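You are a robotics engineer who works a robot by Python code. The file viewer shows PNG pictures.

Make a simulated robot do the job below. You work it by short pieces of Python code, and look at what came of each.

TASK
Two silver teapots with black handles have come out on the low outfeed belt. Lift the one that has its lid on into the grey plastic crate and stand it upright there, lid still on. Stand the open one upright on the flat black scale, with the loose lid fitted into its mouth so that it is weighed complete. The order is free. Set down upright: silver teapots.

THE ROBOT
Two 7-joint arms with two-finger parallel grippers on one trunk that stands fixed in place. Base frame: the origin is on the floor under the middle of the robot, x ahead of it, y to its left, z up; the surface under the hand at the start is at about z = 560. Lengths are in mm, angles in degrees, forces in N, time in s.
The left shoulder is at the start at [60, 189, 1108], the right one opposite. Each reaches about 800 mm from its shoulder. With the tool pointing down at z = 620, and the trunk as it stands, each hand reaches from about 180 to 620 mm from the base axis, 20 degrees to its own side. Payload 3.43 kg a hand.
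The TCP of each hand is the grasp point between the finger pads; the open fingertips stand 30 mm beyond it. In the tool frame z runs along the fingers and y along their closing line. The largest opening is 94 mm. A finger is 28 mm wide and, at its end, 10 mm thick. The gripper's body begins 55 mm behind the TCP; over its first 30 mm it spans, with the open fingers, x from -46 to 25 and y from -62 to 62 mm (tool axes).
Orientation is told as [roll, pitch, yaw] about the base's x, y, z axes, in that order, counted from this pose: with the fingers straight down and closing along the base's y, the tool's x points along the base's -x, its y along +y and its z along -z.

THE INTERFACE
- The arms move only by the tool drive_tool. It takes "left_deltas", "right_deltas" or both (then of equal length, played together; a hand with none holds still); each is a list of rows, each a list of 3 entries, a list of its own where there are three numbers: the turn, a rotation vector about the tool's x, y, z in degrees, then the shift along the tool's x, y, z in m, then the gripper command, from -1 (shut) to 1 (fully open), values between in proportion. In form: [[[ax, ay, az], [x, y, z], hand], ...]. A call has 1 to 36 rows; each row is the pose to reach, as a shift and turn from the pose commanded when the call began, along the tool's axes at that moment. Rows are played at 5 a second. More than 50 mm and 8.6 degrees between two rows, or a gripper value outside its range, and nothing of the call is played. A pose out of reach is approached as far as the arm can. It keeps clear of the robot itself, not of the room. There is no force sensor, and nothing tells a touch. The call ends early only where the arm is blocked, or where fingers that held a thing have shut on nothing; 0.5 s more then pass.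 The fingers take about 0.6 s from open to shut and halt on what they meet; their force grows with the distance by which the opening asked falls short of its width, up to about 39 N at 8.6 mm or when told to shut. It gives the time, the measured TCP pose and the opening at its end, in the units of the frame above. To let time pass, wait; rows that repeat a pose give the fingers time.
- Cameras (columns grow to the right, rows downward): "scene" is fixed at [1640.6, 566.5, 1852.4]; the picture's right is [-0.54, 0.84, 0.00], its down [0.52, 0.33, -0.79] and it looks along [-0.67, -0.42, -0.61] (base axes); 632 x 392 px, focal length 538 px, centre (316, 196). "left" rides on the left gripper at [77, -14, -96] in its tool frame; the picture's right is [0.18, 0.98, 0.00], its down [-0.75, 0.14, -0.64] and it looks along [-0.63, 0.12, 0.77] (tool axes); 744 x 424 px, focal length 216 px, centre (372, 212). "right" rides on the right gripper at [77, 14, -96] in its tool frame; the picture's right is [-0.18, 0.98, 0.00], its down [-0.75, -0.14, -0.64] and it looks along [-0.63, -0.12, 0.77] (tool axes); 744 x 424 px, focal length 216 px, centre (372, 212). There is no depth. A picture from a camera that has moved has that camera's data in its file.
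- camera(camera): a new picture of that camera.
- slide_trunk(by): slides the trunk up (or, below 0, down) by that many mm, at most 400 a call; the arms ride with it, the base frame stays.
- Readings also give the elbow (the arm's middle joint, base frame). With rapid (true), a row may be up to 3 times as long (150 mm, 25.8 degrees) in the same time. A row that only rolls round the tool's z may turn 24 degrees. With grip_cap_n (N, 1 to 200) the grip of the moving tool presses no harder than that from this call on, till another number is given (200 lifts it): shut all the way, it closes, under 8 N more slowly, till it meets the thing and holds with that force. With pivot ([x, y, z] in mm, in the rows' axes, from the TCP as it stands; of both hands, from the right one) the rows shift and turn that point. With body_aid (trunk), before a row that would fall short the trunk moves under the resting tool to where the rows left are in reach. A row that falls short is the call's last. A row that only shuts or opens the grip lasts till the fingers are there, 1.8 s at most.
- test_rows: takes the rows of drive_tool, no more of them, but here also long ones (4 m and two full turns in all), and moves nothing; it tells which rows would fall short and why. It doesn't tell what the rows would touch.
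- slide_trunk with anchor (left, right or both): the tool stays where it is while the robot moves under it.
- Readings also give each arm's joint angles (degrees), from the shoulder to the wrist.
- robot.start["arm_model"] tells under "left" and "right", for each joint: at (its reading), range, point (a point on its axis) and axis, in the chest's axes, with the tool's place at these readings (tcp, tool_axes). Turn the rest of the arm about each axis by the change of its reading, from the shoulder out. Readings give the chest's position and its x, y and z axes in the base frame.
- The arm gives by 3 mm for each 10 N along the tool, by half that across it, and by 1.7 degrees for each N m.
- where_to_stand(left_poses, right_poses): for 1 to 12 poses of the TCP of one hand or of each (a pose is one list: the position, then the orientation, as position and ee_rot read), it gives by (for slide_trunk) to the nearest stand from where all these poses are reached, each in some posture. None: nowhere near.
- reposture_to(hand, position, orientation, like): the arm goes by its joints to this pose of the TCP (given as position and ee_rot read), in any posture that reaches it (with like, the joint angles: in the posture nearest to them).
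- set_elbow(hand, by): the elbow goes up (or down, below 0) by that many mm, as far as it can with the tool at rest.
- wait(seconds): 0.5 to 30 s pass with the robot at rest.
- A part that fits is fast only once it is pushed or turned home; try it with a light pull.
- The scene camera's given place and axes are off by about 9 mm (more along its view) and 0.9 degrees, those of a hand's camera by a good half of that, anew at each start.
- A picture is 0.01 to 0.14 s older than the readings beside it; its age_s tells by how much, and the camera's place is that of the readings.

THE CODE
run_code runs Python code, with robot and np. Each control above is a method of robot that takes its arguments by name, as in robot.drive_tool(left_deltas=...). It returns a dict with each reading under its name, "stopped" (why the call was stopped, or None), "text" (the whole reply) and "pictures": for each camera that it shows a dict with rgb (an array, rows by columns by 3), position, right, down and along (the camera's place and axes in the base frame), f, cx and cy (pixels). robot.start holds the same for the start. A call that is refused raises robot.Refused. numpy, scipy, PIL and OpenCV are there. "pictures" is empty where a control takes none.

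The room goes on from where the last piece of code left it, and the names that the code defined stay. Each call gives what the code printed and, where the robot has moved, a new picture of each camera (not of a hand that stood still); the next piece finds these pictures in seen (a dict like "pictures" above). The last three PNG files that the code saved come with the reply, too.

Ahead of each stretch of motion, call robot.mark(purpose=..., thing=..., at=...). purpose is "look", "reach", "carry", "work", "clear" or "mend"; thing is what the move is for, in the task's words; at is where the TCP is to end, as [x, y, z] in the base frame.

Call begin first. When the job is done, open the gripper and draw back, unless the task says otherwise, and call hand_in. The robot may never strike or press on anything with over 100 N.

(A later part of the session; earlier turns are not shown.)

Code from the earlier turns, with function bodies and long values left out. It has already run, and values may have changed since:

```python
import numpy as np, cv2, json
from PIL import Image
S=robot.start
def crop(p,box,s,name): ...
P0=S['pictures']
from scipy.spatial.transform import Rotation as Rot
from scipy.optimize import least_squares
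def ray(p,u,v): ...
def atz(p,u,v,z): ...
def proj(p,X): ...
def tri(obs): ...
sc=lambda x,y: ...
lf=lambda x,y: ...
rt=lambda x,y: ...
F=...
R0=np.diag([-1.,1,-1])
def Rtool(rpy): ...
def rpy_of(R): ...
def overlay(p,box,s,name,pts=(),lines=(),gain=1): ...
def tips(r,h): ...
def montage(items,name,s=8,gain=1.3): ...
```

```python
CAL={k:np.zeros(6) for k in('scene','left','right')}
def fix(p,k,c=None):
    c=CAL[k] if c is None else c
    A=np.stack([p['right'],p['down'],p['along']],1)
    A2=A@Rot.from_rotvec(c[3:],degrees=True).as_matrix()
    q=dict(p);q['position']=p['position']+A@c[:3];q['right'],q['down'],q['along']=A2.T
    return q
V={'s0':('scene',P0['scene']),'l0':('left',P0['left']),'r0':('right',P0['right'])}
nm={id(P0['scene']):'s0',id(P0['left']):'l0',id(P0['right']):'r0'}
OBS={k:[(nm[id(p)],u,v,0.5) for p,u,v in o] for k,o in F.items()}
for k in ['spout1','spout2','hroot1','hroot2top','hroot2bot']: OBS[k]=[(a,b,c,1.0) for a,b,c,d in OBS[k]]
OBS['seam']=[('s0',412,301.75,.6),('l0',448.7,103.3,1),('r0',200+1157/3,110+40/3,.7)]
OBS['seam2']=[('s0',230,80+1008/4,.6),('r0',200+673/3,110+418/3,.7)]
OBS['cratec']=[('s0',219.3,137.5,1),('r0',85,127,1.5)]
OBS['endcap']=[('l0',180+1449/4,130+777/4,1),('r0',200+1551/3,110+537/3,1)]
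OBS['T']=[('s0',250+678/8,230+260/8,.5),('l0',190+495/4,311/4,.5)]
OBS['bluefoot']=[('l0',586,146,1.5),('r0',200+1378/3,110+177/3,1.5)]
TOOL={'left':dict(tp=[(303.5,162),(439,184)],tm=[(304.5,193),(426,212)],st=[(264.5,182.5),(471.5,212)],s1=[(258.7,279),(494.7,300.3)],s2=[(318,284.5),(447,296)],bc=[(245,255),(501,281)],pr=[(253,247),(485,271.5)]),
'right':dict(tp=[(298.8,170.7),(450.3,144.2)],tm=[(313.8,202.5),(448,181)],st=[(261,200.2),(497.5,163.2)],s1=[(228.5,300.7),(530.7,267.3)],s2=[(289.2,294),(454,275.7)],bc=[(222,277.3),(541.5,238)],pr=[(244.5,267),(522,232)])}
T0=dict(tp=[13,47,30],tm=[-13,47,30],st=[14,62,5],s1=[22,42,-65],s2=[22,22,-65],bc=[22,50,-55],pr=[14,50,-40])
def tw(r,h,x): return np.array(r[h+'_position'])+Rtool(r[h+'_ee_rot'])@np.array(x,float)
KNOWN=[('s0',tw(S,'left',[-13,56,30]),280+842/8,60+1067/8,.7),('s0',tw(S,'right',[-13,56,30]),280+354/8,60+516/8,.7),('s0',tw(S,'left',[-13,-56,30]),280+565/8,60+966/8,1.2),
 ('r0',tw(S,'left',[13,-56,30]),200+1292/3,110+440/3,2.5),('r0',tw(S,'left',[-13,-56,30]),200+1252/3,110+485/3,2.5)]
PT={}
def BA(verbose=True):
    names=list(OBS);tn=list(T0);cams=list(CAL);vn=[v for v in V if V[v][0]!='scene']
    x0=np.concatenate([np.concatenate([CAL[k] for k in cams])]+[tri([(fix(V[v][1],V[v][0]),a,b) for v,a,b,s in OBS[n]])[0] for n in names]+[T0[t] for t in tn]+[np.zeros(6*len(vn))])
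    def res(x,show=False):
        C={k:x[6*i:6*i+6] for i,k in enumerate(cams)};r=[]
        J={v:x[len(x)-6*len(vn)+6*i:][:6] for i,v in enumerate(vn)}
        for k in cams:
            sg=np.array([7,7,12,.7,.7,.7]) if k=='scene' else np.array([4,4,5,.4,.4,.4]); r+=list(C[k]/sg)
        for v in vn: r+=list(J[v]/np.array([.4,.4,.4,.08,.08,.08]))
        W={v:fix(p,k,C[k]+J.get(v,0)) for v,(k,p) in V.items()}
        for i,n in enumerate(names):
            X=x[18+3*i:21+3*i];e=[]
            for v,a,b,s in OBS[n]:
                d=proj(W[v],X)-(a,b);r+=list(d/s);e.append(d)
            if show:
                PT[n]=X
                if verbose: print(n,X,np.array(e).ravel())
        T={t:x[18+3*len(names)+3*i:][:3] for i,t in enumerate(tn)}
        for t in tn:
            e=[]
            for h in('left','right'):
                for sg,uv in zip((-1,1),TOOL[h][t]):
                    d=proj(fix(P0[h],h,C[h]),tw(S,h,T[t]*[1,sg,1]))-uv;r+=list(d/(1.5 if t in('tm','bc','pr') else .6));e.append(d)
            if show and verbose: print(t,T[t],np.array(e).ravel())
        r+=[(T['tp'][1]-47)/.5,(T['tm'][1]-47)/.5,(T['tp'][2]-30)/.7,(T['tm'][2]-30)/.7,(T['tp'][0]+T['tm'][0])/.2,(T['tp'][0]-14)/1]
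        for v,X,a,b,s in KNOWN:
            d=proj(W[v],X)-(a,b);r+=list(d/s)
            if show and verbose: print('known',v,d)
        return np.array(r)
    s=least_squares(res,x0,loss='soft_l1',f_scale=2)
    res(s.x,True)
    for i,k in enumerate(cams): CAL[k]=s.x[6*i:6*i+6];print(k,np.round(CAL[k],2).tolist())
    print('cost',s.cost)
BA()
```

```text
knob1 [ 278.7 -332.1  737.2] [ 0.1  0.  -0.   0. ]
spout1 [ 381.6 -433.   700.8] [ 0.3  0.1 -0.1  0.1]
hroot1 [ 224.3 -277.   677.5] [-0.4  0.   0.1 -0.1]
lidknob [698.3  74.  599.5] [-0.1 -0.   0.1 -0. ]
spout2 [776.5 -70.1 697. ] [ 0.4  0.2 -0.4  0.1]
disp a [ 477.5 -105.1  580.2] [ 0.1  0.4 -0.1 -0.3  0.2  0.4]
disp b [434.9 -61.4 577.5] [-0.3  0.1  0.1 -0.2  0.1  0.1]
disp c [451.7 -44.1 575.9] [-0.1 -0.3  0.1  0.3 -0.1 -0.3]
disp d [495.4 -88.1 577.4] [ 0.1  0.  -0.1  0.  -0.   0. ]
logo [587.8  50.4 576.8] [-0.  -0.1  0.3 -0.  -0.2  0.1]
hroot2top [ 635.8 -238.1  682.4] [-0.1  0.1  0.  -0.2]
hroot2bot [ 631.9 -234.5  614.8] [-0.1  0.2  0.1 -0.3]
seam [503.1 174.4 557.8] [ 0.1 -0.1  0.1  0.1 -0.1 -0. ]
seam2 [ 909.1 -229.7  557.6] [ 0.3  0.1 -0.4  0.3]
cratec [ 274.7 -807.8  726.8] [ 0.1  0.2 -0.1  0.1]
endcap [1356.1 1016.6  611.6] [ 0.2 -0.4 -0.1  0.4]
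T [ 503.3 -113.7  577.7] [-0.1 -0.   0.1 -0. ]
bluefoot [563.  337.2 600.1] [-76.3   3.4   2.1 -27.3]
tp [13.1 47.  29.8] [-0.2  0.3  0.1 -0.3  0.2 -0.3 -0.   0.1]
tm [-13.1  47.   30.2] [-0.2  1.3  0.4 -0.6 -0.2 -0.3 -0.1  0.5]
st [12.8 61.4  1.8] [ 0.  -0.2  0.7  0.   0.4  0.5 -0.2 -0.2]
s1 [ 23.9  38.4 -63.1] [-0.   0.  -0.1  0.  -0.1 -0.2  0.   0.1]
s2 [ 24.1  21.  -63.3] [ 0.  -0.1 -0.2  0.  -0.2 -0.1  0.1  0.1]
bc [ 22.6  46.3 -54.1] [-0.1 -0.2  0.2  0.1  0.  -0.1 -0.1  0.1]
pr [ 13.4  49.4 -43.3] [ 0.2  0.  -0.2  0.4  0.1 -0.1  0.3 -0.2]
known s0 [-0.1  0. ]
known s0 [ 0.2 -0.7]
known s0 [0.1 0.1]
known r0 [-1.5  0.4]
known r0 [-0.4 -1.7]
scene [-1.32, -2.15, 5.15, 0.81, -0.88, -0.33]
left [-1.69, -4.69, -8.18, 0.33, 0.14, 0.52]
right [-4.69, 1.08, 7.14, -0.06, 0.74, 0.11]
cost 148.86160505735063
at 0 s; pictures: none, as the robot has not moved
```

```python
del OBS['bluefoot']
BA()
Q={k:fix(P0[k],k) for k in P0}
s4=lambda x,y:(Q['scene'],200+x/4,80+y/4)
for n,(x,y) in {'crate top':(74,229),'2':(354,272),'3':(455,87),'4':(209,60)}.items(): print(n,atz(*s4(x,y),727))
for n,(x,y) in {'crate bot':(92,358),'2':(350,396)}.items(): print(n,atz(*s4(x,y),558))
print('r crate',atz(Q['right'],246,22,558),atz(Q['right'],198,19,727),atz(Q['right'],158,105,558))
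for uv in [(425,305),(695,52),(922,478),(688,642)]: print('scale',atz(Q['left'],190+uv[0]/4,uv[1]/4,577))
# pot 1 profile in its plane
def onplane(p,u,v,X0,n):
    o,d=ray(p,u,v);return o+d*((X0-o)@n)/(d@n)
c1=PT['knob1'].copy();c1[2]=0
h1=PT['hroot1']-PT['spout1'];h1[2]=0;h1/=np.linalg.norm(h1);n1=np.cross([0,0,1],h1)
print(h1.round(3).tolist(),np.degrees(np.arctan2(h1[1],h1[0])))
for n,(x,y) in dict(rootT=(722,275),a=(760,265),top=(795,256),b=(835,272),out=(856,315),c=(845,360),d=(800,405),e=(760,428),rootB=(720,442),bodyR=(711,400),bodyL=(331,400),spout=(130,300),knobtop=(517,135),knobL=(482,168),knobR=(551,168),base=(517,232),outo=(872,315),outi=(840,315)).items():
    X=onplane(Q['scene'],265+x/10,155+y/10,c1,n1);print(n,round((X-c1)@h1,1),round(X[2],1))
```

```text
knob1 [ 278.4 -332.2  736.5] [ 0.1  0.  -0.   0. ]
spout1 [ 381.4 -433.7  699.9] [ 0.3  0.1 -0.1  0.1]
hroot1 [ 223.9 -276.9  676.7] [-0.3  0.   0.1 -0.1]
lidknob [698.8  74.8 598.6] [-0. -0.  0. -0.]
spout2 [777.5 -69.5 696.5] [ 0.5  0.3 -0.5  0.1]
disp a [ 477.7 -105.1  579. ] [ 0.   0.4 -0.2 -0.3  0.2  0.4]
disp b [435.  -61.3 576.5] [-0.3  0.1  0.1 -0.1  0.1  0.1]
disp c [451.8 -43.9 574.8] [-0.1 -0.3  0.1  0.3 -0.1 -0.4]
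disp d [495.7 -88.  576.3] [ 0.1  0.  -0.1  0.   0.  -0. ]
logo [588.3  50.8 575.5] [-0.  -0.   0.1  0.  -0.1  0. ]
hroot2top [ 637.1 -238.5  680.8] [-0.   0.1  0.  -0.1]
hroot2bot [ 633.3 -234.9  612.7] [-0.1  0.2  0.1 -0.3]
seam [503.4 174.9 556.5] [ 0.  -0.  -0.3  0.3  0.1 -0.2]
seam2 [ 909.9 -230.5  556.1] [ 0.2  0.1 -0.3  0.3]
cratec [ 273.6 -810.1  725.7] [ 0.1  0.1 -0.1  0.1]
endcap [1429.2 1101.3  577.5] [ 0.1 -0.2 -0.   0.2]
T [ 503.7 -113.6  576.7] [-0.1 -0.   0.1 -0. ]
tp [13.1 47.2 29.8] [-0.1  0.2  0.1 -0.3  0.2 -0.2 -0.   0.1]
tm [-13.1  47.   30.2] [-0.1  1.3  0.2 -0.6 -0.1 -0.2 -0.1  0.5]
st [12.6 61.7  2. ] [ 0.  -0.3  0.6  0.1  0.4  0.6 -0.2 -0.3]
s1 [ 23.4  38.9 -63.1] [-0.   0.  -0.1  0.  -0.1 -0.2  0.   0.1]
s2 [ 23.4  21.3 -63.1] [ 0.  -0.1 -0.2  0.  -0.2 -0.1  0.   0.1]
bc [ 22.2  46.9 -54. ] [-0.  -0.2  0.1  0.2  0.  -0.1 -0.1  0.1]
pr [ 13.   49.9 -43.2] [ 0.3 -0.  -0.3  0.4  0.1 -0.1  0.4 -0.3]
known s0 [-0.2 -0.1]
known s0 [ 0.2 -0.7]
known s0 [0.1 0. ]
known r0 [-1.1  0.3]
known r0 [ 0.  -1.7]
scene [-1.28, -2.52, 1.71, 0.78, -0.88, -0.31]
left [-2.08, -4.68, -8.66, 0.3, 0.28, 0.47]
right [-4.44, 1.24, 6.8, -0.02, 0.65, 0.13]
cost 14.634792747010035
crate top [ 275.1 -813.4  727. ]
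2 [ 187.6 -525.5  727. ]
3 [-195.9 -659.7  727. ]
4 [ -98.3 -937.   727. ]
crate bot [ 263.4 -823.7  558. ]
2 [ 170.7 -550.2  558. ]
r crate [ 183.3 -543.   558. ] [ 186.8 -531.7  727. ] [ 278.7 -818.3  558. ]
scale [ 507.4 -147.3  577. ]
scale [393.  -31.5 577. ]
scale [541.6 119.5 577. ]
scale [661.8   7.1 577. ]
[-0.709, 0.705, 0.0] 135.14720902263585
rootT 77.7 677.5
a 92.3 679.9
top 105.8 682.0
b 121.7 672.2
out 130.6 650.8
c 127.0 630.1
d 109.8 611.3
e 94.2 602.8
rootB 78.4 598.5
bodyR 74.5 619.3
bodyL -72.3 642.7
spout -145.7 700.1
knobtop -0.6 752.1
knobL -13.7 739.4
knobR 12.1 735.7
base -0.8 708.9
outo 136.9 649.8
outi 124.3 651.8
at 0 s; pictures: none, as the robot has not moved
```

```python
def circle(c,r,n=60):
    a=np.linspace(0,2*np.pi,n);return np.array(c)+np.stack([r*np.cos(a),r*np.sin(a),0*a],1)
def fitcirc(obs,x0,zfix=None):
    def res(x):
        z=x[2] if zfix is None else zfix
        return [ (np.linalg.norm(atz(p,u,v,z)[:2]-x[:2])-x[3]) for p,u,v in obs]
    s=least_squares(res,x0);return s.x,np.std(s.fun)
s8=lambda x,y:(Q['scene'],250+x/8,230+y/8)
l4=lambda x,y:(Q['left'],190+x/4,y/4)
r4=lambda x,y:(Q['right'],270+x/4,y/4)
mouth=[s8(*a) for a in[(149,238),(175,185),(240,152),(290,146),(360,163),(405,200),(416,236),(395,283),(340,316),(280,325),(210,311),(165,278)]]+[l4(*a) for a in[(198,710),(212,672),(250,649),(290,646),(330,660),(355,682),(210,750),(240,786)]]+[r4(*a) for a in[(653,948),(670,915),(720,892),(765,890),(665,980),(720,992),(780,978),(803,950)]]
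m2,e=fitcirc(mouth,[697,-165,700,50]);print('mouth',m2,e)
lid=[s8(*a) for a in[(666,785),(690,705),(760,665),(830,655),(920,678),(980,725),(1001,785),(975,855),(910,900),(835,913),(750,895),(690,850)]]+[l4(*a) for a in[(687,700),(705,650),(745,625),(790,617),(840,632),(874,690),(860,738),(820,772),(775,781),(720,764)]]
l2,e=fitcirc(lid,[697,75,570,55]);print('lid',l2,e)
c2=m2[:3].copy();c2[2]=0
h2=(PT['hroot2top']+PT['hroot2bot'])/2-PT['spout2'];h2[2]=0;h2/=np.linalg.norm(h2);n2=np.cross([0,0,1],h2)
print(np.degrees(np.arctan2(h2[1],h2[0])),(PT['spout2']-c2)@n2,(PT['spout2']-c2)@h2)
for a in [(184,610),(150,588),(112,560),(97,525),(108,500),(140,493),(180,506),(215,528),(250,550)]:
    X=onplane(*l4(*a),c2,n2);print('L',round((X-c2)@h2,1),round(X[2],1))
for a in [(630,880),(595,866),(565,840),(556,810),(575,797),(600,803),(615,812)]:
    X=onplane(*r4(*a),c2,n2);print('R',round((X-c2)@h2,1),round(X[2],1))
print('scene handle tip',atz(*s8(209,90),672), (atz(*s8(209,90),672)-c2)@n2)
def box(r,h,x,y,z):
    P=lambda a,b,c:tw(r,h,[x[a],y[b],z[c]])
    return [[P(0,0,c),P(1,0,c),P(1,1,c),P(0,1,c),P(0,0,c)] for c in(0,1)]
overlay(Q['scene'],(285,40,355,130),10,'a.png',pts=[Q['right']['position']],lines=tips(S,'right')+box(S,'right',(-46,25),(-62,62),(-55,-85)))
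hp=[(76,677.5),(92,680),(106,682),(122,672),(130.6,651),(127,630),(110,611),(94,603),(76,598)]
overlay(Q['scene'],(250,160,390,350),6,'b.png',lines=[circle(m2[:3],m2[3]),circle(l2[:3],l2[3]),circle(c2+[0,0,558],73),circle(c2+[0,0,670],73),circle(c1+[0,0,558],73),circle(c1+[0,0,670],73),[c2+h2*r+[0,0,z] for r,z in hp]],gain=1.5)
```

```text
mouth [ 686.7 -179.8  704.    50.5] 1.5823886535867937
lid [700.5  75.8 567.   62.3] 1.003275907479927
-130.39504373582224 -2.3795948975854397 -142.8249920043283
L 76.6 680.8
L 92.2 683.3
L 109.8 684.0
L 124.2 670.4
L 130.3 650.0
L 125.8 628.7
L 111.9 614.9
L 94.9 609.7
L 76.9 604.1
R 77.4 682.0
R 106.8 684.7
R 128.2 671.3
R 130.0 640.7
R 108.3 611.6
R 84.0 602.6
R 70.7 604.8
scene handle tip [ 608.4 -276.3  672. ] 2.9009433231293396
at 0 s; pictures: a.png, b.png
```

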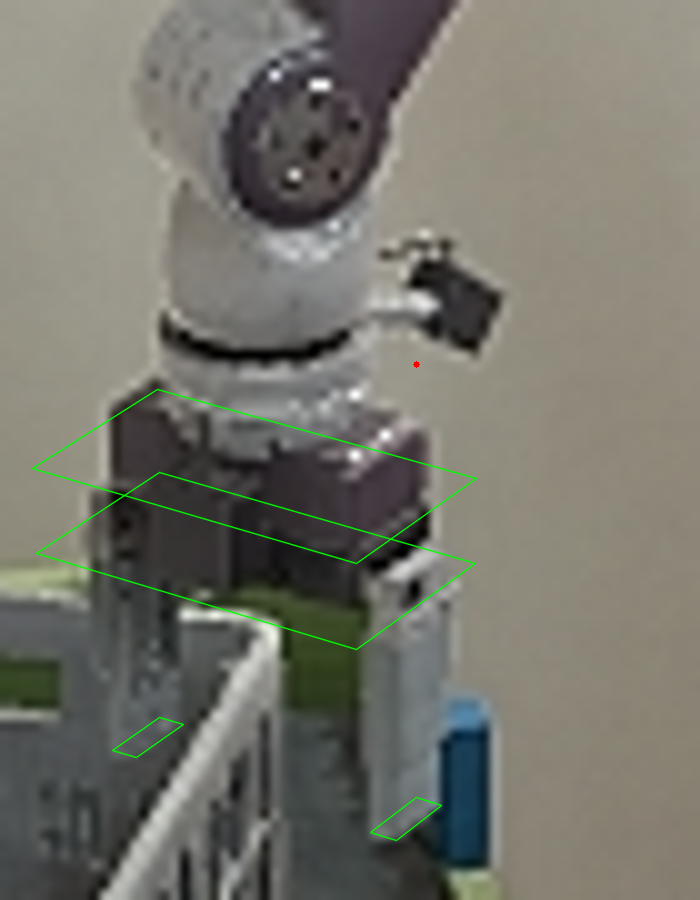

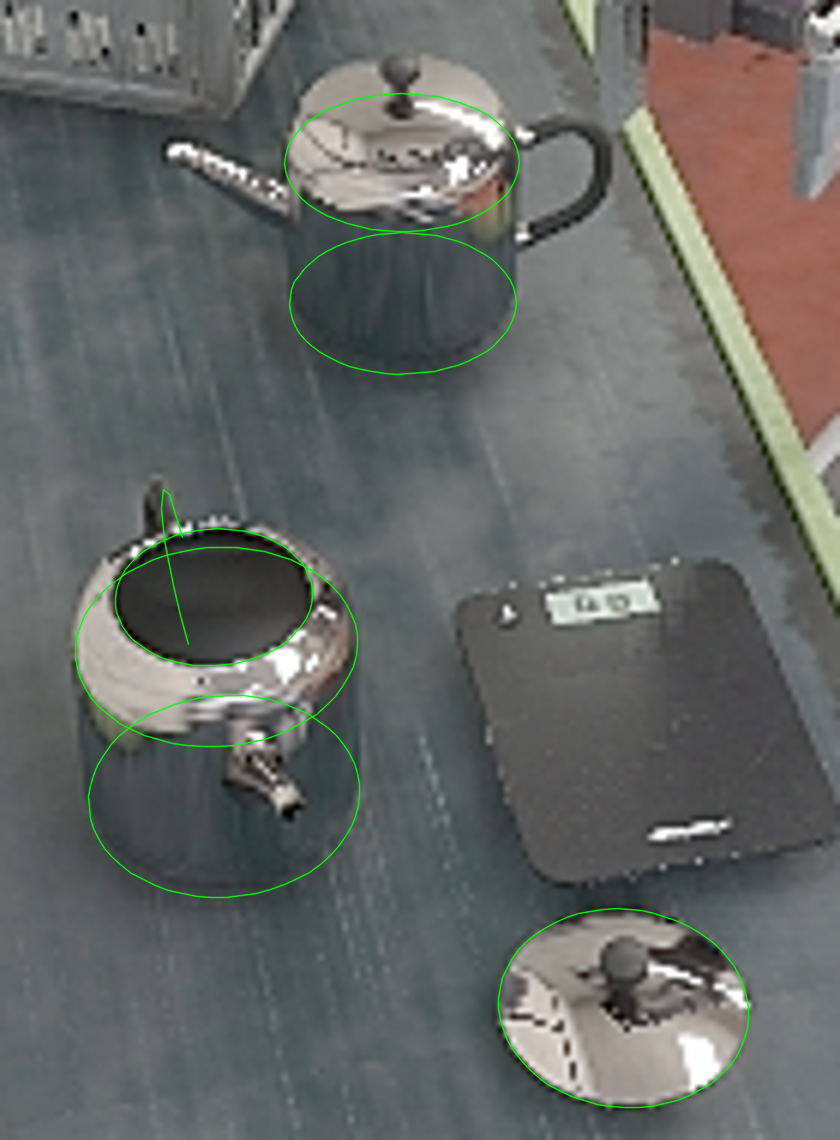

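```python
def hdir(a): return np.array([np.cos(np.radians(a)),np.sin(np.radians(a)),0])
def Rgrip(a,tilt):
    # tool x outward along a; wrist leans outward by tilt
    h=hdir(a);t=np.radians(tilt);up=np.array([0,0,1.])
    z=-(h*np.sin(t)+up*np.cos(t));x=h*np.cos(t)-up*np.sin(t)
    return np.stack([x,np.cross(z,x),z],1)
def pose(p,R): return [float(v) for v in list(p)+list(rpy_of(R))]
def hg(c,a,z,tilt=12,r=118): return np.array([c[0],c[1],z])+hdir(a)*r,Rgrip(a,tilt)
def wts(l=None,r=None):
    kw={}
    if l: kw['left_poses']=[pose(*x) for x in l]
    if r: kw['right_poses']=[pose(*x) for x in r]
    try: return robot.where_to_stand(**kw)['text']
    except Exception as e: return repr(e)
for t in(0,12,20):
    print(t,'pot2',wts(r=[hg(c2,-129.5,640,t),hg(c2,-129.5,740,t),hg((535,-4),-129.5,657,t)]))
    print(t,'pot1',wts(r=[hg(c1,135,640,t)]))
    print(t,'pot1 up',wts(r=[hg(c1,135,640,t),hg(c1,135,740,t),hg(c1,135,840,t)]))
    print(t,'crate',wts(r=[hg((42,-735),168,648,t),hg((42,-735),168,840,t)]))
for t in(15,20,25,30,35,45):
    print(t,'lid',wts(l=[((699,75,600),Rgrip(170,t)),((535,-4,755),Rgrip(160,t))]))
crop(P0['scene'],(330,0,540,200),6,'a.png')
```

```text
0 pot2 by: None
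0 pot1 by: 0.0
0 pot1 up by: 100.0
0 crate by: None
12 pot2 by: -200.0
12 pot1 by: 0.0
12 pot1 up by: 200.0
12 crate by: None
20 pot2 by: -200.0
20 pot1 by: 0.0
20 pot1 up by: 200.0
20 crate by: -200.0
15 lid by: None
20 lid by: None
25 lid by: -300.0
30 lid by: -300.0
35 lid by: -300.0
45 lid by: -300.0
at 0 s; pictures: scene, a.png
```

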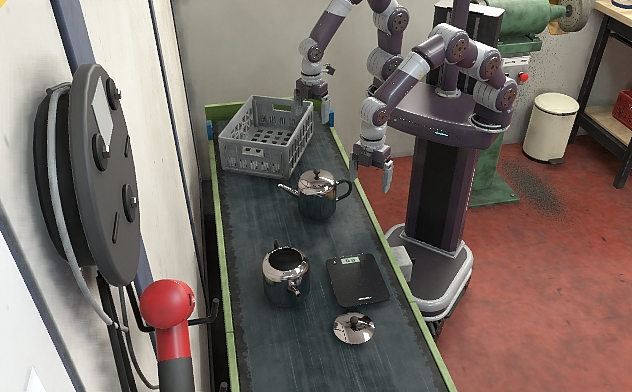

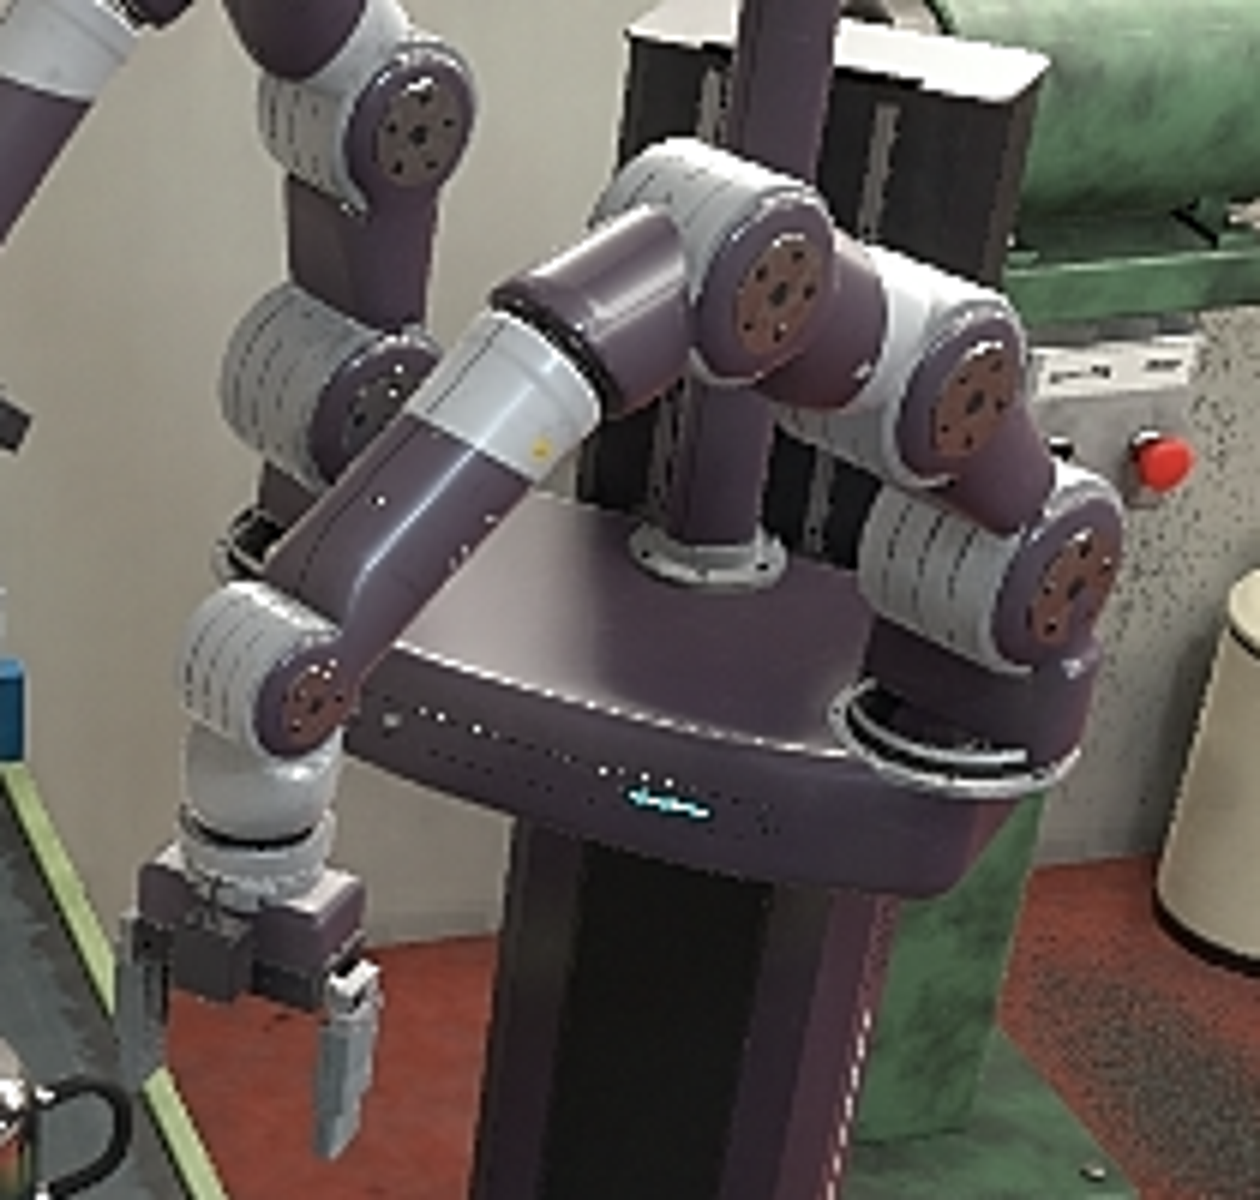

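```python
AM=S['arm_model'];CH=np.array(S['chest position']);CA=np.array(S['chest axes']).T
def fk(h,q,dz=0,full=False):
    m=AM[h];R=np.eye(3);t=np.zeros(3);pts=[]
    for i in range(7):
        a=np.array(m['axis'][i]);p=np.array(m['point'][i]);pts.append(R@p+t)
        Ri=Rot.from_rotvec(a/np.linalg.norm(a)*np.radians(q[i]-m['at'][i])).as_matrix()
        t=t+R@(p-Ri@p);R=R@Ri
    o=CH+[0,0,dz]
    P=o+CA@(R@np.array(m['tcp'])+t);Rt=CA@R@np.array(m['tool_axes']).T
    return (P,Rt,[o+CA@p for p in pts]) if full else (P,Rt)
def ik(h,p,R,dz=0,q0=None,mar=2):
    m=AM[h];rg=np.array(m['range']);q0=np.array(m['at'] if q0 is None else q0,float)
    q0=np.clip(q0,rg[:,0]+mar+.1,rg[:,1]-mar-.1)
    def res(q):
        P,Rt=fk(h,q,dz);return np.concatenate([P-p,3*Rot.from_matrix(Rt@R.T).as_rotvec(degrees=True),0.003*(q-q0)])
    s=least_squares(res,q0,bounds=(rg[:,0]+mar,rg[:,1]-mar),max_nfev=60)
    return s.x,round(float(np.linalg.norm(s.fun[:6])),1)
s6=lambda x,y:(Q['scene'],330+x/6,y/6)
for a in [(400,648),(600,715),(800,750),(960,795),(1060,770)]: print('chest top',atz(*s6(*a),1000))
for a in [(345,750),(640,850),(930,895)]: print('chest bot',atz(*s6(*a),935))
CR=np.array([(275,-812),(187.5,-527),(-196,-655),(-104,-937)]);cc=CR.mean(0);print(cc)
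for t in(0,12,20,30):
  for a in(135,150,165):
    print(t,a,[(dz,ik('right',*hg(cc,a,648,t),dz,[90,60,30,50,0,40,-60])[1],ik('right',*hg(cc,a,840,t),dz,[90,60,30,50,0,40,-60])[1]) for dz in(0,-100,-200,-300)])
```

```text
chest top [ 136.1 -103.7 1000. ]
chest top [ 147.    21.5 1000. ]
chest top [ 125.   126.1 1000. ]
chest top [ 125.   212.9 1000. ]
chest top [  71.5  248.3 1000. ]
chest bot [ 150.2 -125.5  935. ]
chest bot [161.3  59.8 935. ]
chest bot [120.7 207.7 935. ]
[  40.6 -732.8]
0 135 [(0, 0.0, 0.0), (-100, 0.0, 0.0), (-200, 0.0, 15.1), (-300, 0.0, 47.8)]
0 150 [(0, 0.0, 0.0), (-100, 0.0, 0.0), (-200, 0.0, 22.3), (-300, 0.0, 53.1)]
0 165 [(0, 0.0, 0.0), (-100, 0.0, 7.4), (-200, 0.0, 30.5), (-300, 8.9, 59.5)]
12 135 [(0, 0.0, 0.0), (-100, 0.0, 0.0), (-200, 0.0, 0.0), (-300, 0.0, 31.7)]
12 150 [(0, 0.0, 0.0), (-100, 0.0, 0.0), (-200, 0.0, 15.6), (-300, 0.0, 45.9)]
12 165 [(0, 0.0, 0.0), (-100, 0.0, 9.8), (-200, 0.0, 32.4), (-300, 11.3, 60.9)]
20 135 [(0, 0.0, 0.0), (-100, 0.0, 0.0), (-200, 0.0, 0.0), (-300, 0.0, 23.2)]
20 150 [(0, 0.0, 0.0), (-100, 0.0, 0.0), (-200, 0.0, 14.0), (-300, 0.0, 43.2)]
20 165 [(0, 4.6, 0.2), (-100, 0.0, 14.3), (-200, 1.0, 36.1), (-300, 15.8, 63.7)]
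30 135 [(0, 0.0, 0.0), (-100, 0.0, 0.0), (-200, 0.0, 0.0), (-300, 0.0, 16.0)]
30 150 [(0, 0.0, 0.0), (-100, 0.0, 0.0), (-200, 0.0, 15.9), (-300, 0.0, 42.8)]
30 165 [(0, 14.3, 10.3), (-100, 6.3, 23.3), (-200, 11.0, 43.5), (-300, 24.6, 69.2)]
at 0 s; pictures: none, as the robot has not moved
```

```python
tp=np.array(S['right_position']);Rr=Rtool(S['right_ee_rot'])
for y in(5,14,20,30):
  print(y,[ (Rr.T@(onplane(Q['scene'],285+a/10,40+b/10,tp+[0,y,0],np.array([0,1.,0]))-tp))[[0,2]].round().tolist() for a,b in[(456,305),(475,354),(502,292),(440,258),(408,320),(375,305),(430,305)]])
for t in(0,10,20,30,40): print(t,(proj(Q['scene'],P0['right']['position']-t*P0['right']['along'])-(285,40))*10,(proj(Q['scene'],Q['right']['position']-t*P0['right']['along'])-(285,40))*10)
FL=np.diag([-1.,-1,1])
def hgf(*a,**k):
    p,R=hg(*a,**k);return p,R@FL
for f in(hg,hgf):
  for t in(0,8,15,20):
    print(f.__name__,t,wts(r=[f(c1,135,640,t),f(c1,135,720,t)]),wts(r=[f(c1+[60,-80,0],120,840,t)]),wts(r=[f(cc+[-10,-25],45,648,t),f(cc+[-10,-25],45,840,t)]), ik('right',*f(c1,135,640,t),0,[25,60,60,110,0,-40,-60])[0])
```

```text
5 [[104.0, -101.0], [116.0, -79.0], [133.0, -95.0], [93.0, -122.0], [74.0, -107.0], [54.0, -120.0], [87.0, -107.0]]
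14 [[89.0, -109.0], [101.0, -87.0], [118.0, -103.0], [79.0, -129.0], [59.0, -115.0], [40.0, -127.0], [73.0, -115.0]]
20 [[79.0, -114.0], [92.0, -92.0], [108.0, -108.0], [69.0, -134.0], [50.0, -120.0], [30.0, -132.0], [63.0, -120.0]]
30 [[63.0, -122.0], [75.0, -101.0], [92.0, -116.0], [53.0, -142.0], [34.0, -128.0], [15.0, -140.0], [47.0, -128.0]]
0 [437.2 350.6] [416.3 364.2]
10 [450.7 322.8] [429.7 336.4]
20 [464.1 295. ] [443.1 308.7]
30 [477.6 267.2] [456.6 280.9]
40 [491.1 239.3] [470.  253.1]
hg 0 by: 0.0 by: 0.0 by: -100.0 [ 23.8  61.3  52.4 100.7   0.  -34.4  21.2]
hg 8 by: 100.0 by: 0.0 by: -100.0 [ 18.9  60.7  58.4  99.1   4.9 -45.5  22.4]
hg 15 by: 100.0 by: 0.0 by: -200.0 [ 12.7  61.2  63.3  96.4   9.8 -54.1  25.6]
hg 20 by: 100.0 by: 0.0 by: -100.0 [  6.5  61.9  66.8  93.8  14.3 -59.2  29.3]
hgf 0 by: 0.0 by: 0.0 by: -100.0 [  23.9   61.3   52.4  100.7    0.   -34.4 -158.9]
hgf 8 by: 100.0 by: 0.0 by: -100.0 [  19.    63.2   54.6  101.7    4.8  -46.8 -157.5]
hgf 15 by: 100.0 by: 0.0 by: -200.0 [  12.7   65.8   56.6  101.2    9.5  -56.7 -153.9]
hgf 20 by: 100.0 by: 0.0 by: -100.0 [   6.6   68.3   57.5  100.4   13.8  -62.8 -149.7]
at 0 s; pictures: scene
```

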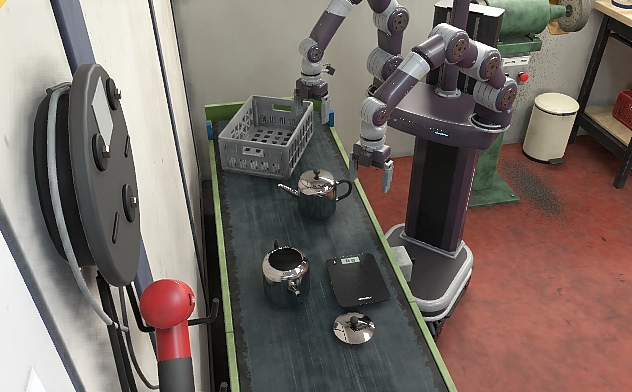

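```python
from scipy.spatial.transform import Slerp
from scipy.ndimage import gaussian_filter1d
CMD={h:[np.array(S[h+'_position'],float),Rtool([0,0,0]),1.0] for h in('left','right')}
LAST=S
gw=lambda w:float(np.clip(w/47.-1,-1,1))
def plan(h,wps,grip=None,v=38,w=7,n=None,blend=25,start=None):
    p0,R0_,g0=start or CMD[h]
    Ps=np.array([p0]+[np.array(x[0],float) for x in wps]);Rs=Rot.from_matrix([R0_]+[x[1] for x in wps])
    seg=np.maximum(np.maximum(np.linalg.norm(np.diff(Ps,axis=0),axis=1)/v,np.degrees((Rs[:-1].inv()*Rs[1:]).magnitude())/w),1e-3)
    s=np.concatenate([[0],np.cumsum(seg)]);T=s[-1]
    ss=np.linspace(0,T,600);D=np.stack([np.interp(ss,s,Ps[:,i]) for i in range(3)],1)
    if len(wps)>1 and blend:
        E=np.vstack([2*D[0]-D[:0:-1],D,2*D[-1]-D[-2::-1]]);D=gaussian_filter1d(E,blend/v/T*600,axis=0)[599:1199]
    n=n or int(np.ceil(T+2))
    vel=np.minimum(1,np.minimum(np.arange(n)+.6,np.arange(n)[::-1]+.6)/2.);u=np.cumsum(vel)/vel.sum()
    sl=Slerp(s,Rs);g1=g0 if grip is None else grip
    return [(np.array([np.interp(x*T,ss,D[:,i]) for i in range(3)]),sl(min(x*T,T)).as_matrix(),g0+(g1-g0)*min(1,x*1.3)) for x in u]
def rows(h,path):
    p0,R,_=CMD[h]
    return [[Rot.from_matrix(R.T@Ri).as_rotvec(degrees=True).tolist(),(R.T@(p-p0)/1000).tolist(),float(g)] for p,Ri,g in path]
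def test(**paths):
    r=robot.test_rows(**{h+'_deltas':rows(h,p) for h,p in paths.items()});print(r['text'])
def go(extra={},**paths):
    global LAST
    r=robot.drive_tool(**{h+'_deltas':rows(h,p) for h,p in paths.items()},**extra);LAST=r
    for h,p in paths.items():
        CMD[h]=list(p[-1])
        print(h,'cmd',p[-1][0],rpy_of(p[-1][1]),'got',r[h+'_position'],r[h+'_ee_rot'],r[h+'_width'],r[h+'_joint angles'])
    print('t',r['time_s'],'chest',r['chest position'],'stopped',r['stopped'])
    if r['stopped']: print(r['text'])
    return r
g1,R1=hg(c1,135.1,642,4,119)
pre1=g1-R1[:,2]*100
pa=plan('right',[((235,-280,820),Rgrip(142,3)),(pre1,R1)],grip=gw(60))
pb=plan('right',[(g1,R1)],start=pa[-1])
print(len(pa),pre1);test(right=pa+pb)
```

```text
11 [ 189.2 -243.2  741.8]
right hand would fall short: row 7, 8, 9, 10, 11, 12, 13, 14, 15, 16 (row 7: the arm would meet the robot's body; short by 34.0 mm and 6.0 degrees; another posture of the arm reaches the last pose; with body_aid the robot looks for a place from which the rows are in reach)
at 0 s; pictures: scene
```

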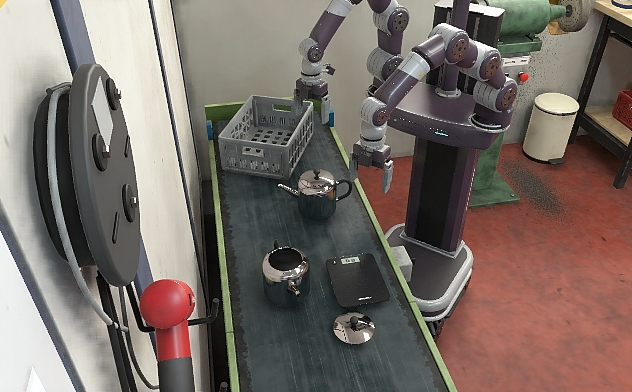

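```python
u_c=np.array([.95,.312,0]);v_c=np.array([-.312,.95,0]);ccc=np.array([cc[0],cc[1],0])
aC=50
cC=ccc-36*u_c-22*v_c
gC,RC=hg(cC,aC,648,4,119);print(cC,gC)
def sh(path,dz): return [(p-[0,0,dz],R,g) for p,R,g in path]
for dz in(0,40,70,100,130):
  for hgt in (85,100):
    pre=g1-R1[:,2]*hgt
    pth=[(np.array([250,-290,850.]),Rgrip(150,2),0),(pre,R1,0),(g1,R1,0)]
    print(dz,hgt,end=' ');test(right=sh(pth,dz))
  pth+=[(g1+[0,0,50],R1,0),(*hg(c1+[40,-60,0],120,800,4,119),0),(*hg(c1+[20,-160,0],100,850,4,119),0),(gC+[0,0,200],RC,0),(gC,RC,0)]
  print(dz,'all',end=' ');test(right=sh(pth,dz))
```

```text
[  13.3 -764.9    0. ] [  89.8 -673.7  648. ]
0 85 right hand would fall short: row 2, 3 (row 2: the arm would meet the robot's body; short by 141.0 mm and 15.0 degrees; another posture of the arm reaches the last pose; with body_aid the robot looks for a place from which the rows are in reach)
0 100 right hand would fall short: row 2, 3 (row 2: the arm would meet the robot's body; short by 129.0 mm and 15.0 degrees; another posture of the arm reaches the last pose; with body_aid the robot looks for a place from which the rows are in reach)
0 all right hand would fall short: row 2, 3, 4, 5 (row 2: the arm would meet the robot's body; short by 129.0 mm and 15.0 degrees; another posture of the arm reaches the last pose; with body_aid the robot looks for a place from which the rows are in reach)
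40 85 right hand would fall short: row 2 (row 2: the arm would meet the robot's body; short by 21.0 mm and 2.0 degrees; another posture of the arm reaches the last pose; with body_aid the robot looks for a place from which the rows are in reach)
40 100 right hand would fall short: row 2, 3 (row 2: the arm would meet the robot's body; short by 25.0 mm and 3.0 degrees; another posture of the arm reaches the last pose; with body_aid the robot looks for a place from which the rows are in reach)
40 all right hand would fall short: row 2, 3, 7, 8 (row 2: the arm would meet the robot's body; short by 25.0 mm and 3.0 degrees; another posture of the arm reaches the last pose; with body_aid the robot looks for a place from which the rows are in reach)
70 85 every row is in reach
70 100 every row is in reach
70 all right hand would fall short: row 7, 8 (row 7: joint 5 at its end (1 is at the shoulder); short by 113.0 mm and 17.0 degrees; another posture of the arm reaches the last pose; with body_aid the robot looks for a place from which the rows are in reach)
100 85 every row is in reach
100 100 every row is in reach
100 all right hand would fall short: row 7, 8 (row 7: joint 5 at its end (1 is at the shoulder); short by 97.0 mm and 14.0 degrees; another posture of the arm reaches the last pose; with body_aid the robot looks for a place from which the rows are in reach)
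130 85 every row is in reach
130 100 every row is in reach
130 all right hand would fall short: row 7, 8 (row 7: joint 5 at its end (1 is at the shoulder); short by 83.0 mm and 12.0 degrees; the last pose is in reach with the trunk moved by -150.0 mm; with body_aid the robot looks for a place from which the rows are in reach)
at 0 s; pictures: scene
```

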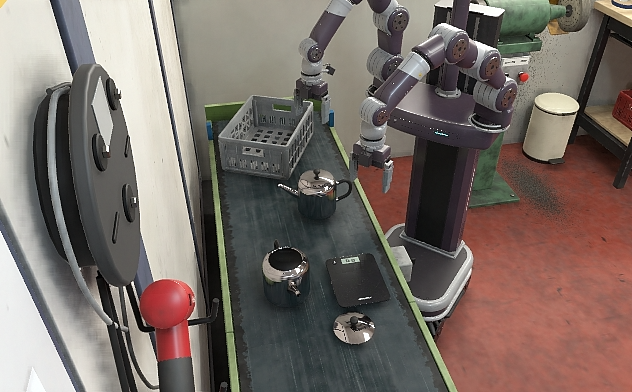

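```python
g1,R1=hg(c1,135.1,642,0,120)
gC,RC=hg(cC,aC,648,0,120)
for dz in(0,40,70,100):
  pre=g1+[0,0,95]
  pth=[(np.array([250,-290,850.]),Rgrip(150,0),0),(pre,R1,0),(g1,R1,0)]
  pth+=[(g1+[0,0,50],R1,0),(*hg(c1+[40,-60,0],120,800,0,120),0),(*hg(c1+[20,-160,0],100,850,0,120),0),(gC+[0,0,200],RC,0),(gC+[0,0,100],RC,0),(gC,RC,0)]
  print(dz,'all',end=' ');test(right=sh(pth,dz))
```

```text
0 all right hand would fall short: row 2, 3, 4, 5 (row 2: the arm would meet the robot's body; short by 123.0 mm and 14.0 degrees; another posture of the arm reaches the last pose; with body_aid the robot looks for a place from which the rows are in reach)
40 all every row is in reach
70 all every row is in reach
100 all right hand would fall short: row 9 (row 9: the arm is stretched; short by 4.0 mm and 0.0 degrees; the last pose is in reach with the trunk moved by -100.0 mm; with body_aid the robot looks for a place from which the rows are in reach)
at 0 s; pictures: scene
```

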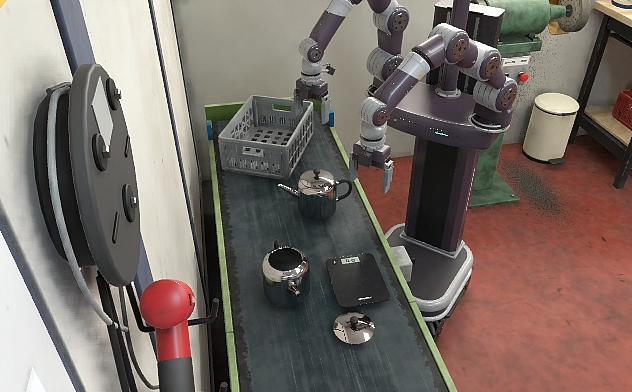

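```python
def trunk(by,**k):
    global LAST
    z0=LAST['chest position'][2]
    r=robot.slide_trunk(by=by,**k);LAST=r
    d=r['chest position'][2]-z0
    for h in CMD:
        if k.get('anchor') not in(h,'both'): CMD[h][0]=CMD[h][0]+[0,0,d]
        print(h,CMD[h][0],r[h+'_position'],r[h+'_ee_rot'])
    print('trunk moved',d,r['stopped']);return r
robot.mark(purpose='reach',thing='handle of the teapot with its lid on',at=g1.tolist())
trunk(60)
pa=plan('right',[((235,-280,840),Rgrip(142,0)),(g1+[0,0,92],R1)],grip=gw(56))
test(right=pa)
r=go(right=pa)
```

```text
left [ 502.5   -2.1 1035.5] [502.1, -2.1, 1035.1] [0.0, 0.2, 0.0]
right [ 309.7 -328.1 1068.1] [310.1, -326.2, 1065.5] [0.1, 0.0, 0.0]
trunk moved 61.5 None
every row is in reach
right cmd [ 193.4 -247.5  734. ] [  0.    0.  -44.9] got [194.0, -245.3, 731.6] [-0.1, 0.2, -44.9] 56.1 [22.7, 43.6, 67.6, 97.6, 0.1, -28.8, 22.2]
t 4.2 chest [1.3, -0.8, 1166.3] stopped None
at 4 s; pictures: scene, right, left
```

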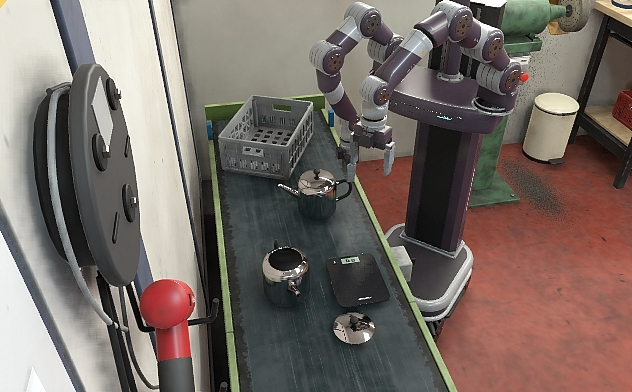

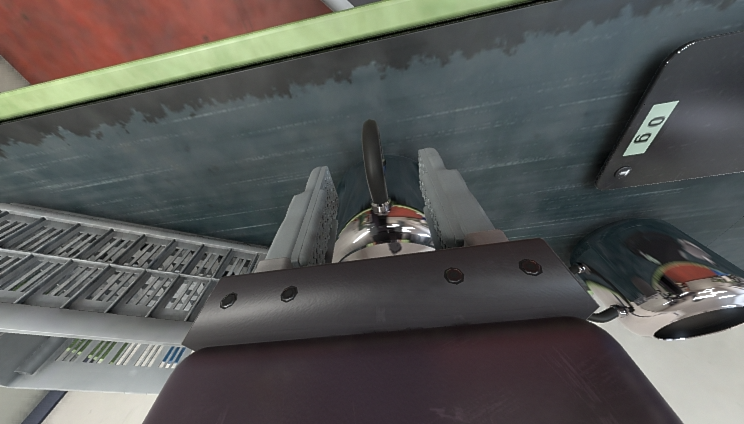

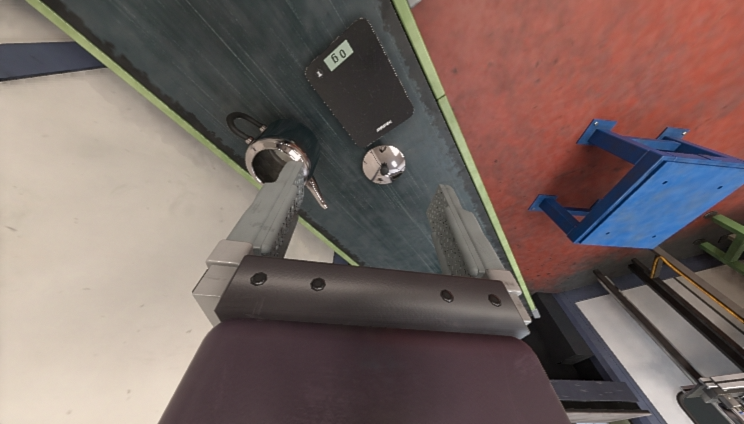

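```python
P1=dict(seen);S1=LAST
def camoff(p,r,h): return Rtool(r[h+'_ee_rot']).T@(p['position']-r[h+'_position'])
for h in('left','right'): print(camoff(P0[h],S,h),camoff(P1[h],S1,h),P0[h]['position'],P1[h]['position'])
Q1={k:fix(P1[k],k) for k in P1}
hp=[(76,680),(92,682),(106,683),(122,672),(130.6,651),(127,630),(110,613),(94,605),(76,601)]
def potlines(c,a,dz=0):
    c=np.array([c[0],c[1],dz]);h=hdir(a)
    return [circle(c+[0,0,560],73),circle(c+[0,0,680],73),circle(c+[0,0,704],51),[c+h*r+[0,0,z] for r,z in hp]]
overlay(Q1['right'],(290,100,480,280),6,'a.png',lines=potlines(c1,135.1)+tips(S1,'right'),pts=[PT['hroot1'],PT['knob1']],gain=1.4)
montage([(P1['right'],(570,85,690,340))],'b.png',s=6)
montage([(P1['left'],(215,20,455,220))],'c.png',s=6)
for n in ['disp a','disp b','disp c','disp d','T','hroot2top','hroot2bot','lidknob','spout2','logo']: print(n,proj(Q1['right'],PT[n]),proj(Q1['left'],PT[n]))
```

```text
[ 77.1 -12.4 -96.8] [ 76.4 -13.7 -96.7] [ 425.7  -14.5 1071.1] [ 426.   -15.1 1130. ]
[ 76.4  14.8 -97.7] [ 75.3  14.7 -97.4] [ 233.3 -313.3 1104.3] [ 151.4 -181.9  829.2]
disp a [626.8 156.1] [323.6  60.6]
disp b [658. 102.] [346.6  39.9]
disp c [682.4  96.7] [354.1  52. ]
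disp d [646.7 152.1] [331.4  72.1]
T [625.  170.8] [319.3  73.9]
hroot2top [624. 314.] [249.2 141.1]
hroot2bot [589.3 272.3] [262.8 128.7]
lidknob [912.3 144.5] [384.5 170.9]
spout2 [839.5 303.2] [325.2 207.5]
logo [838.6  96.5] [384.3 126.5]
at 4 s; pictures: a.png, b.png, c.png
```

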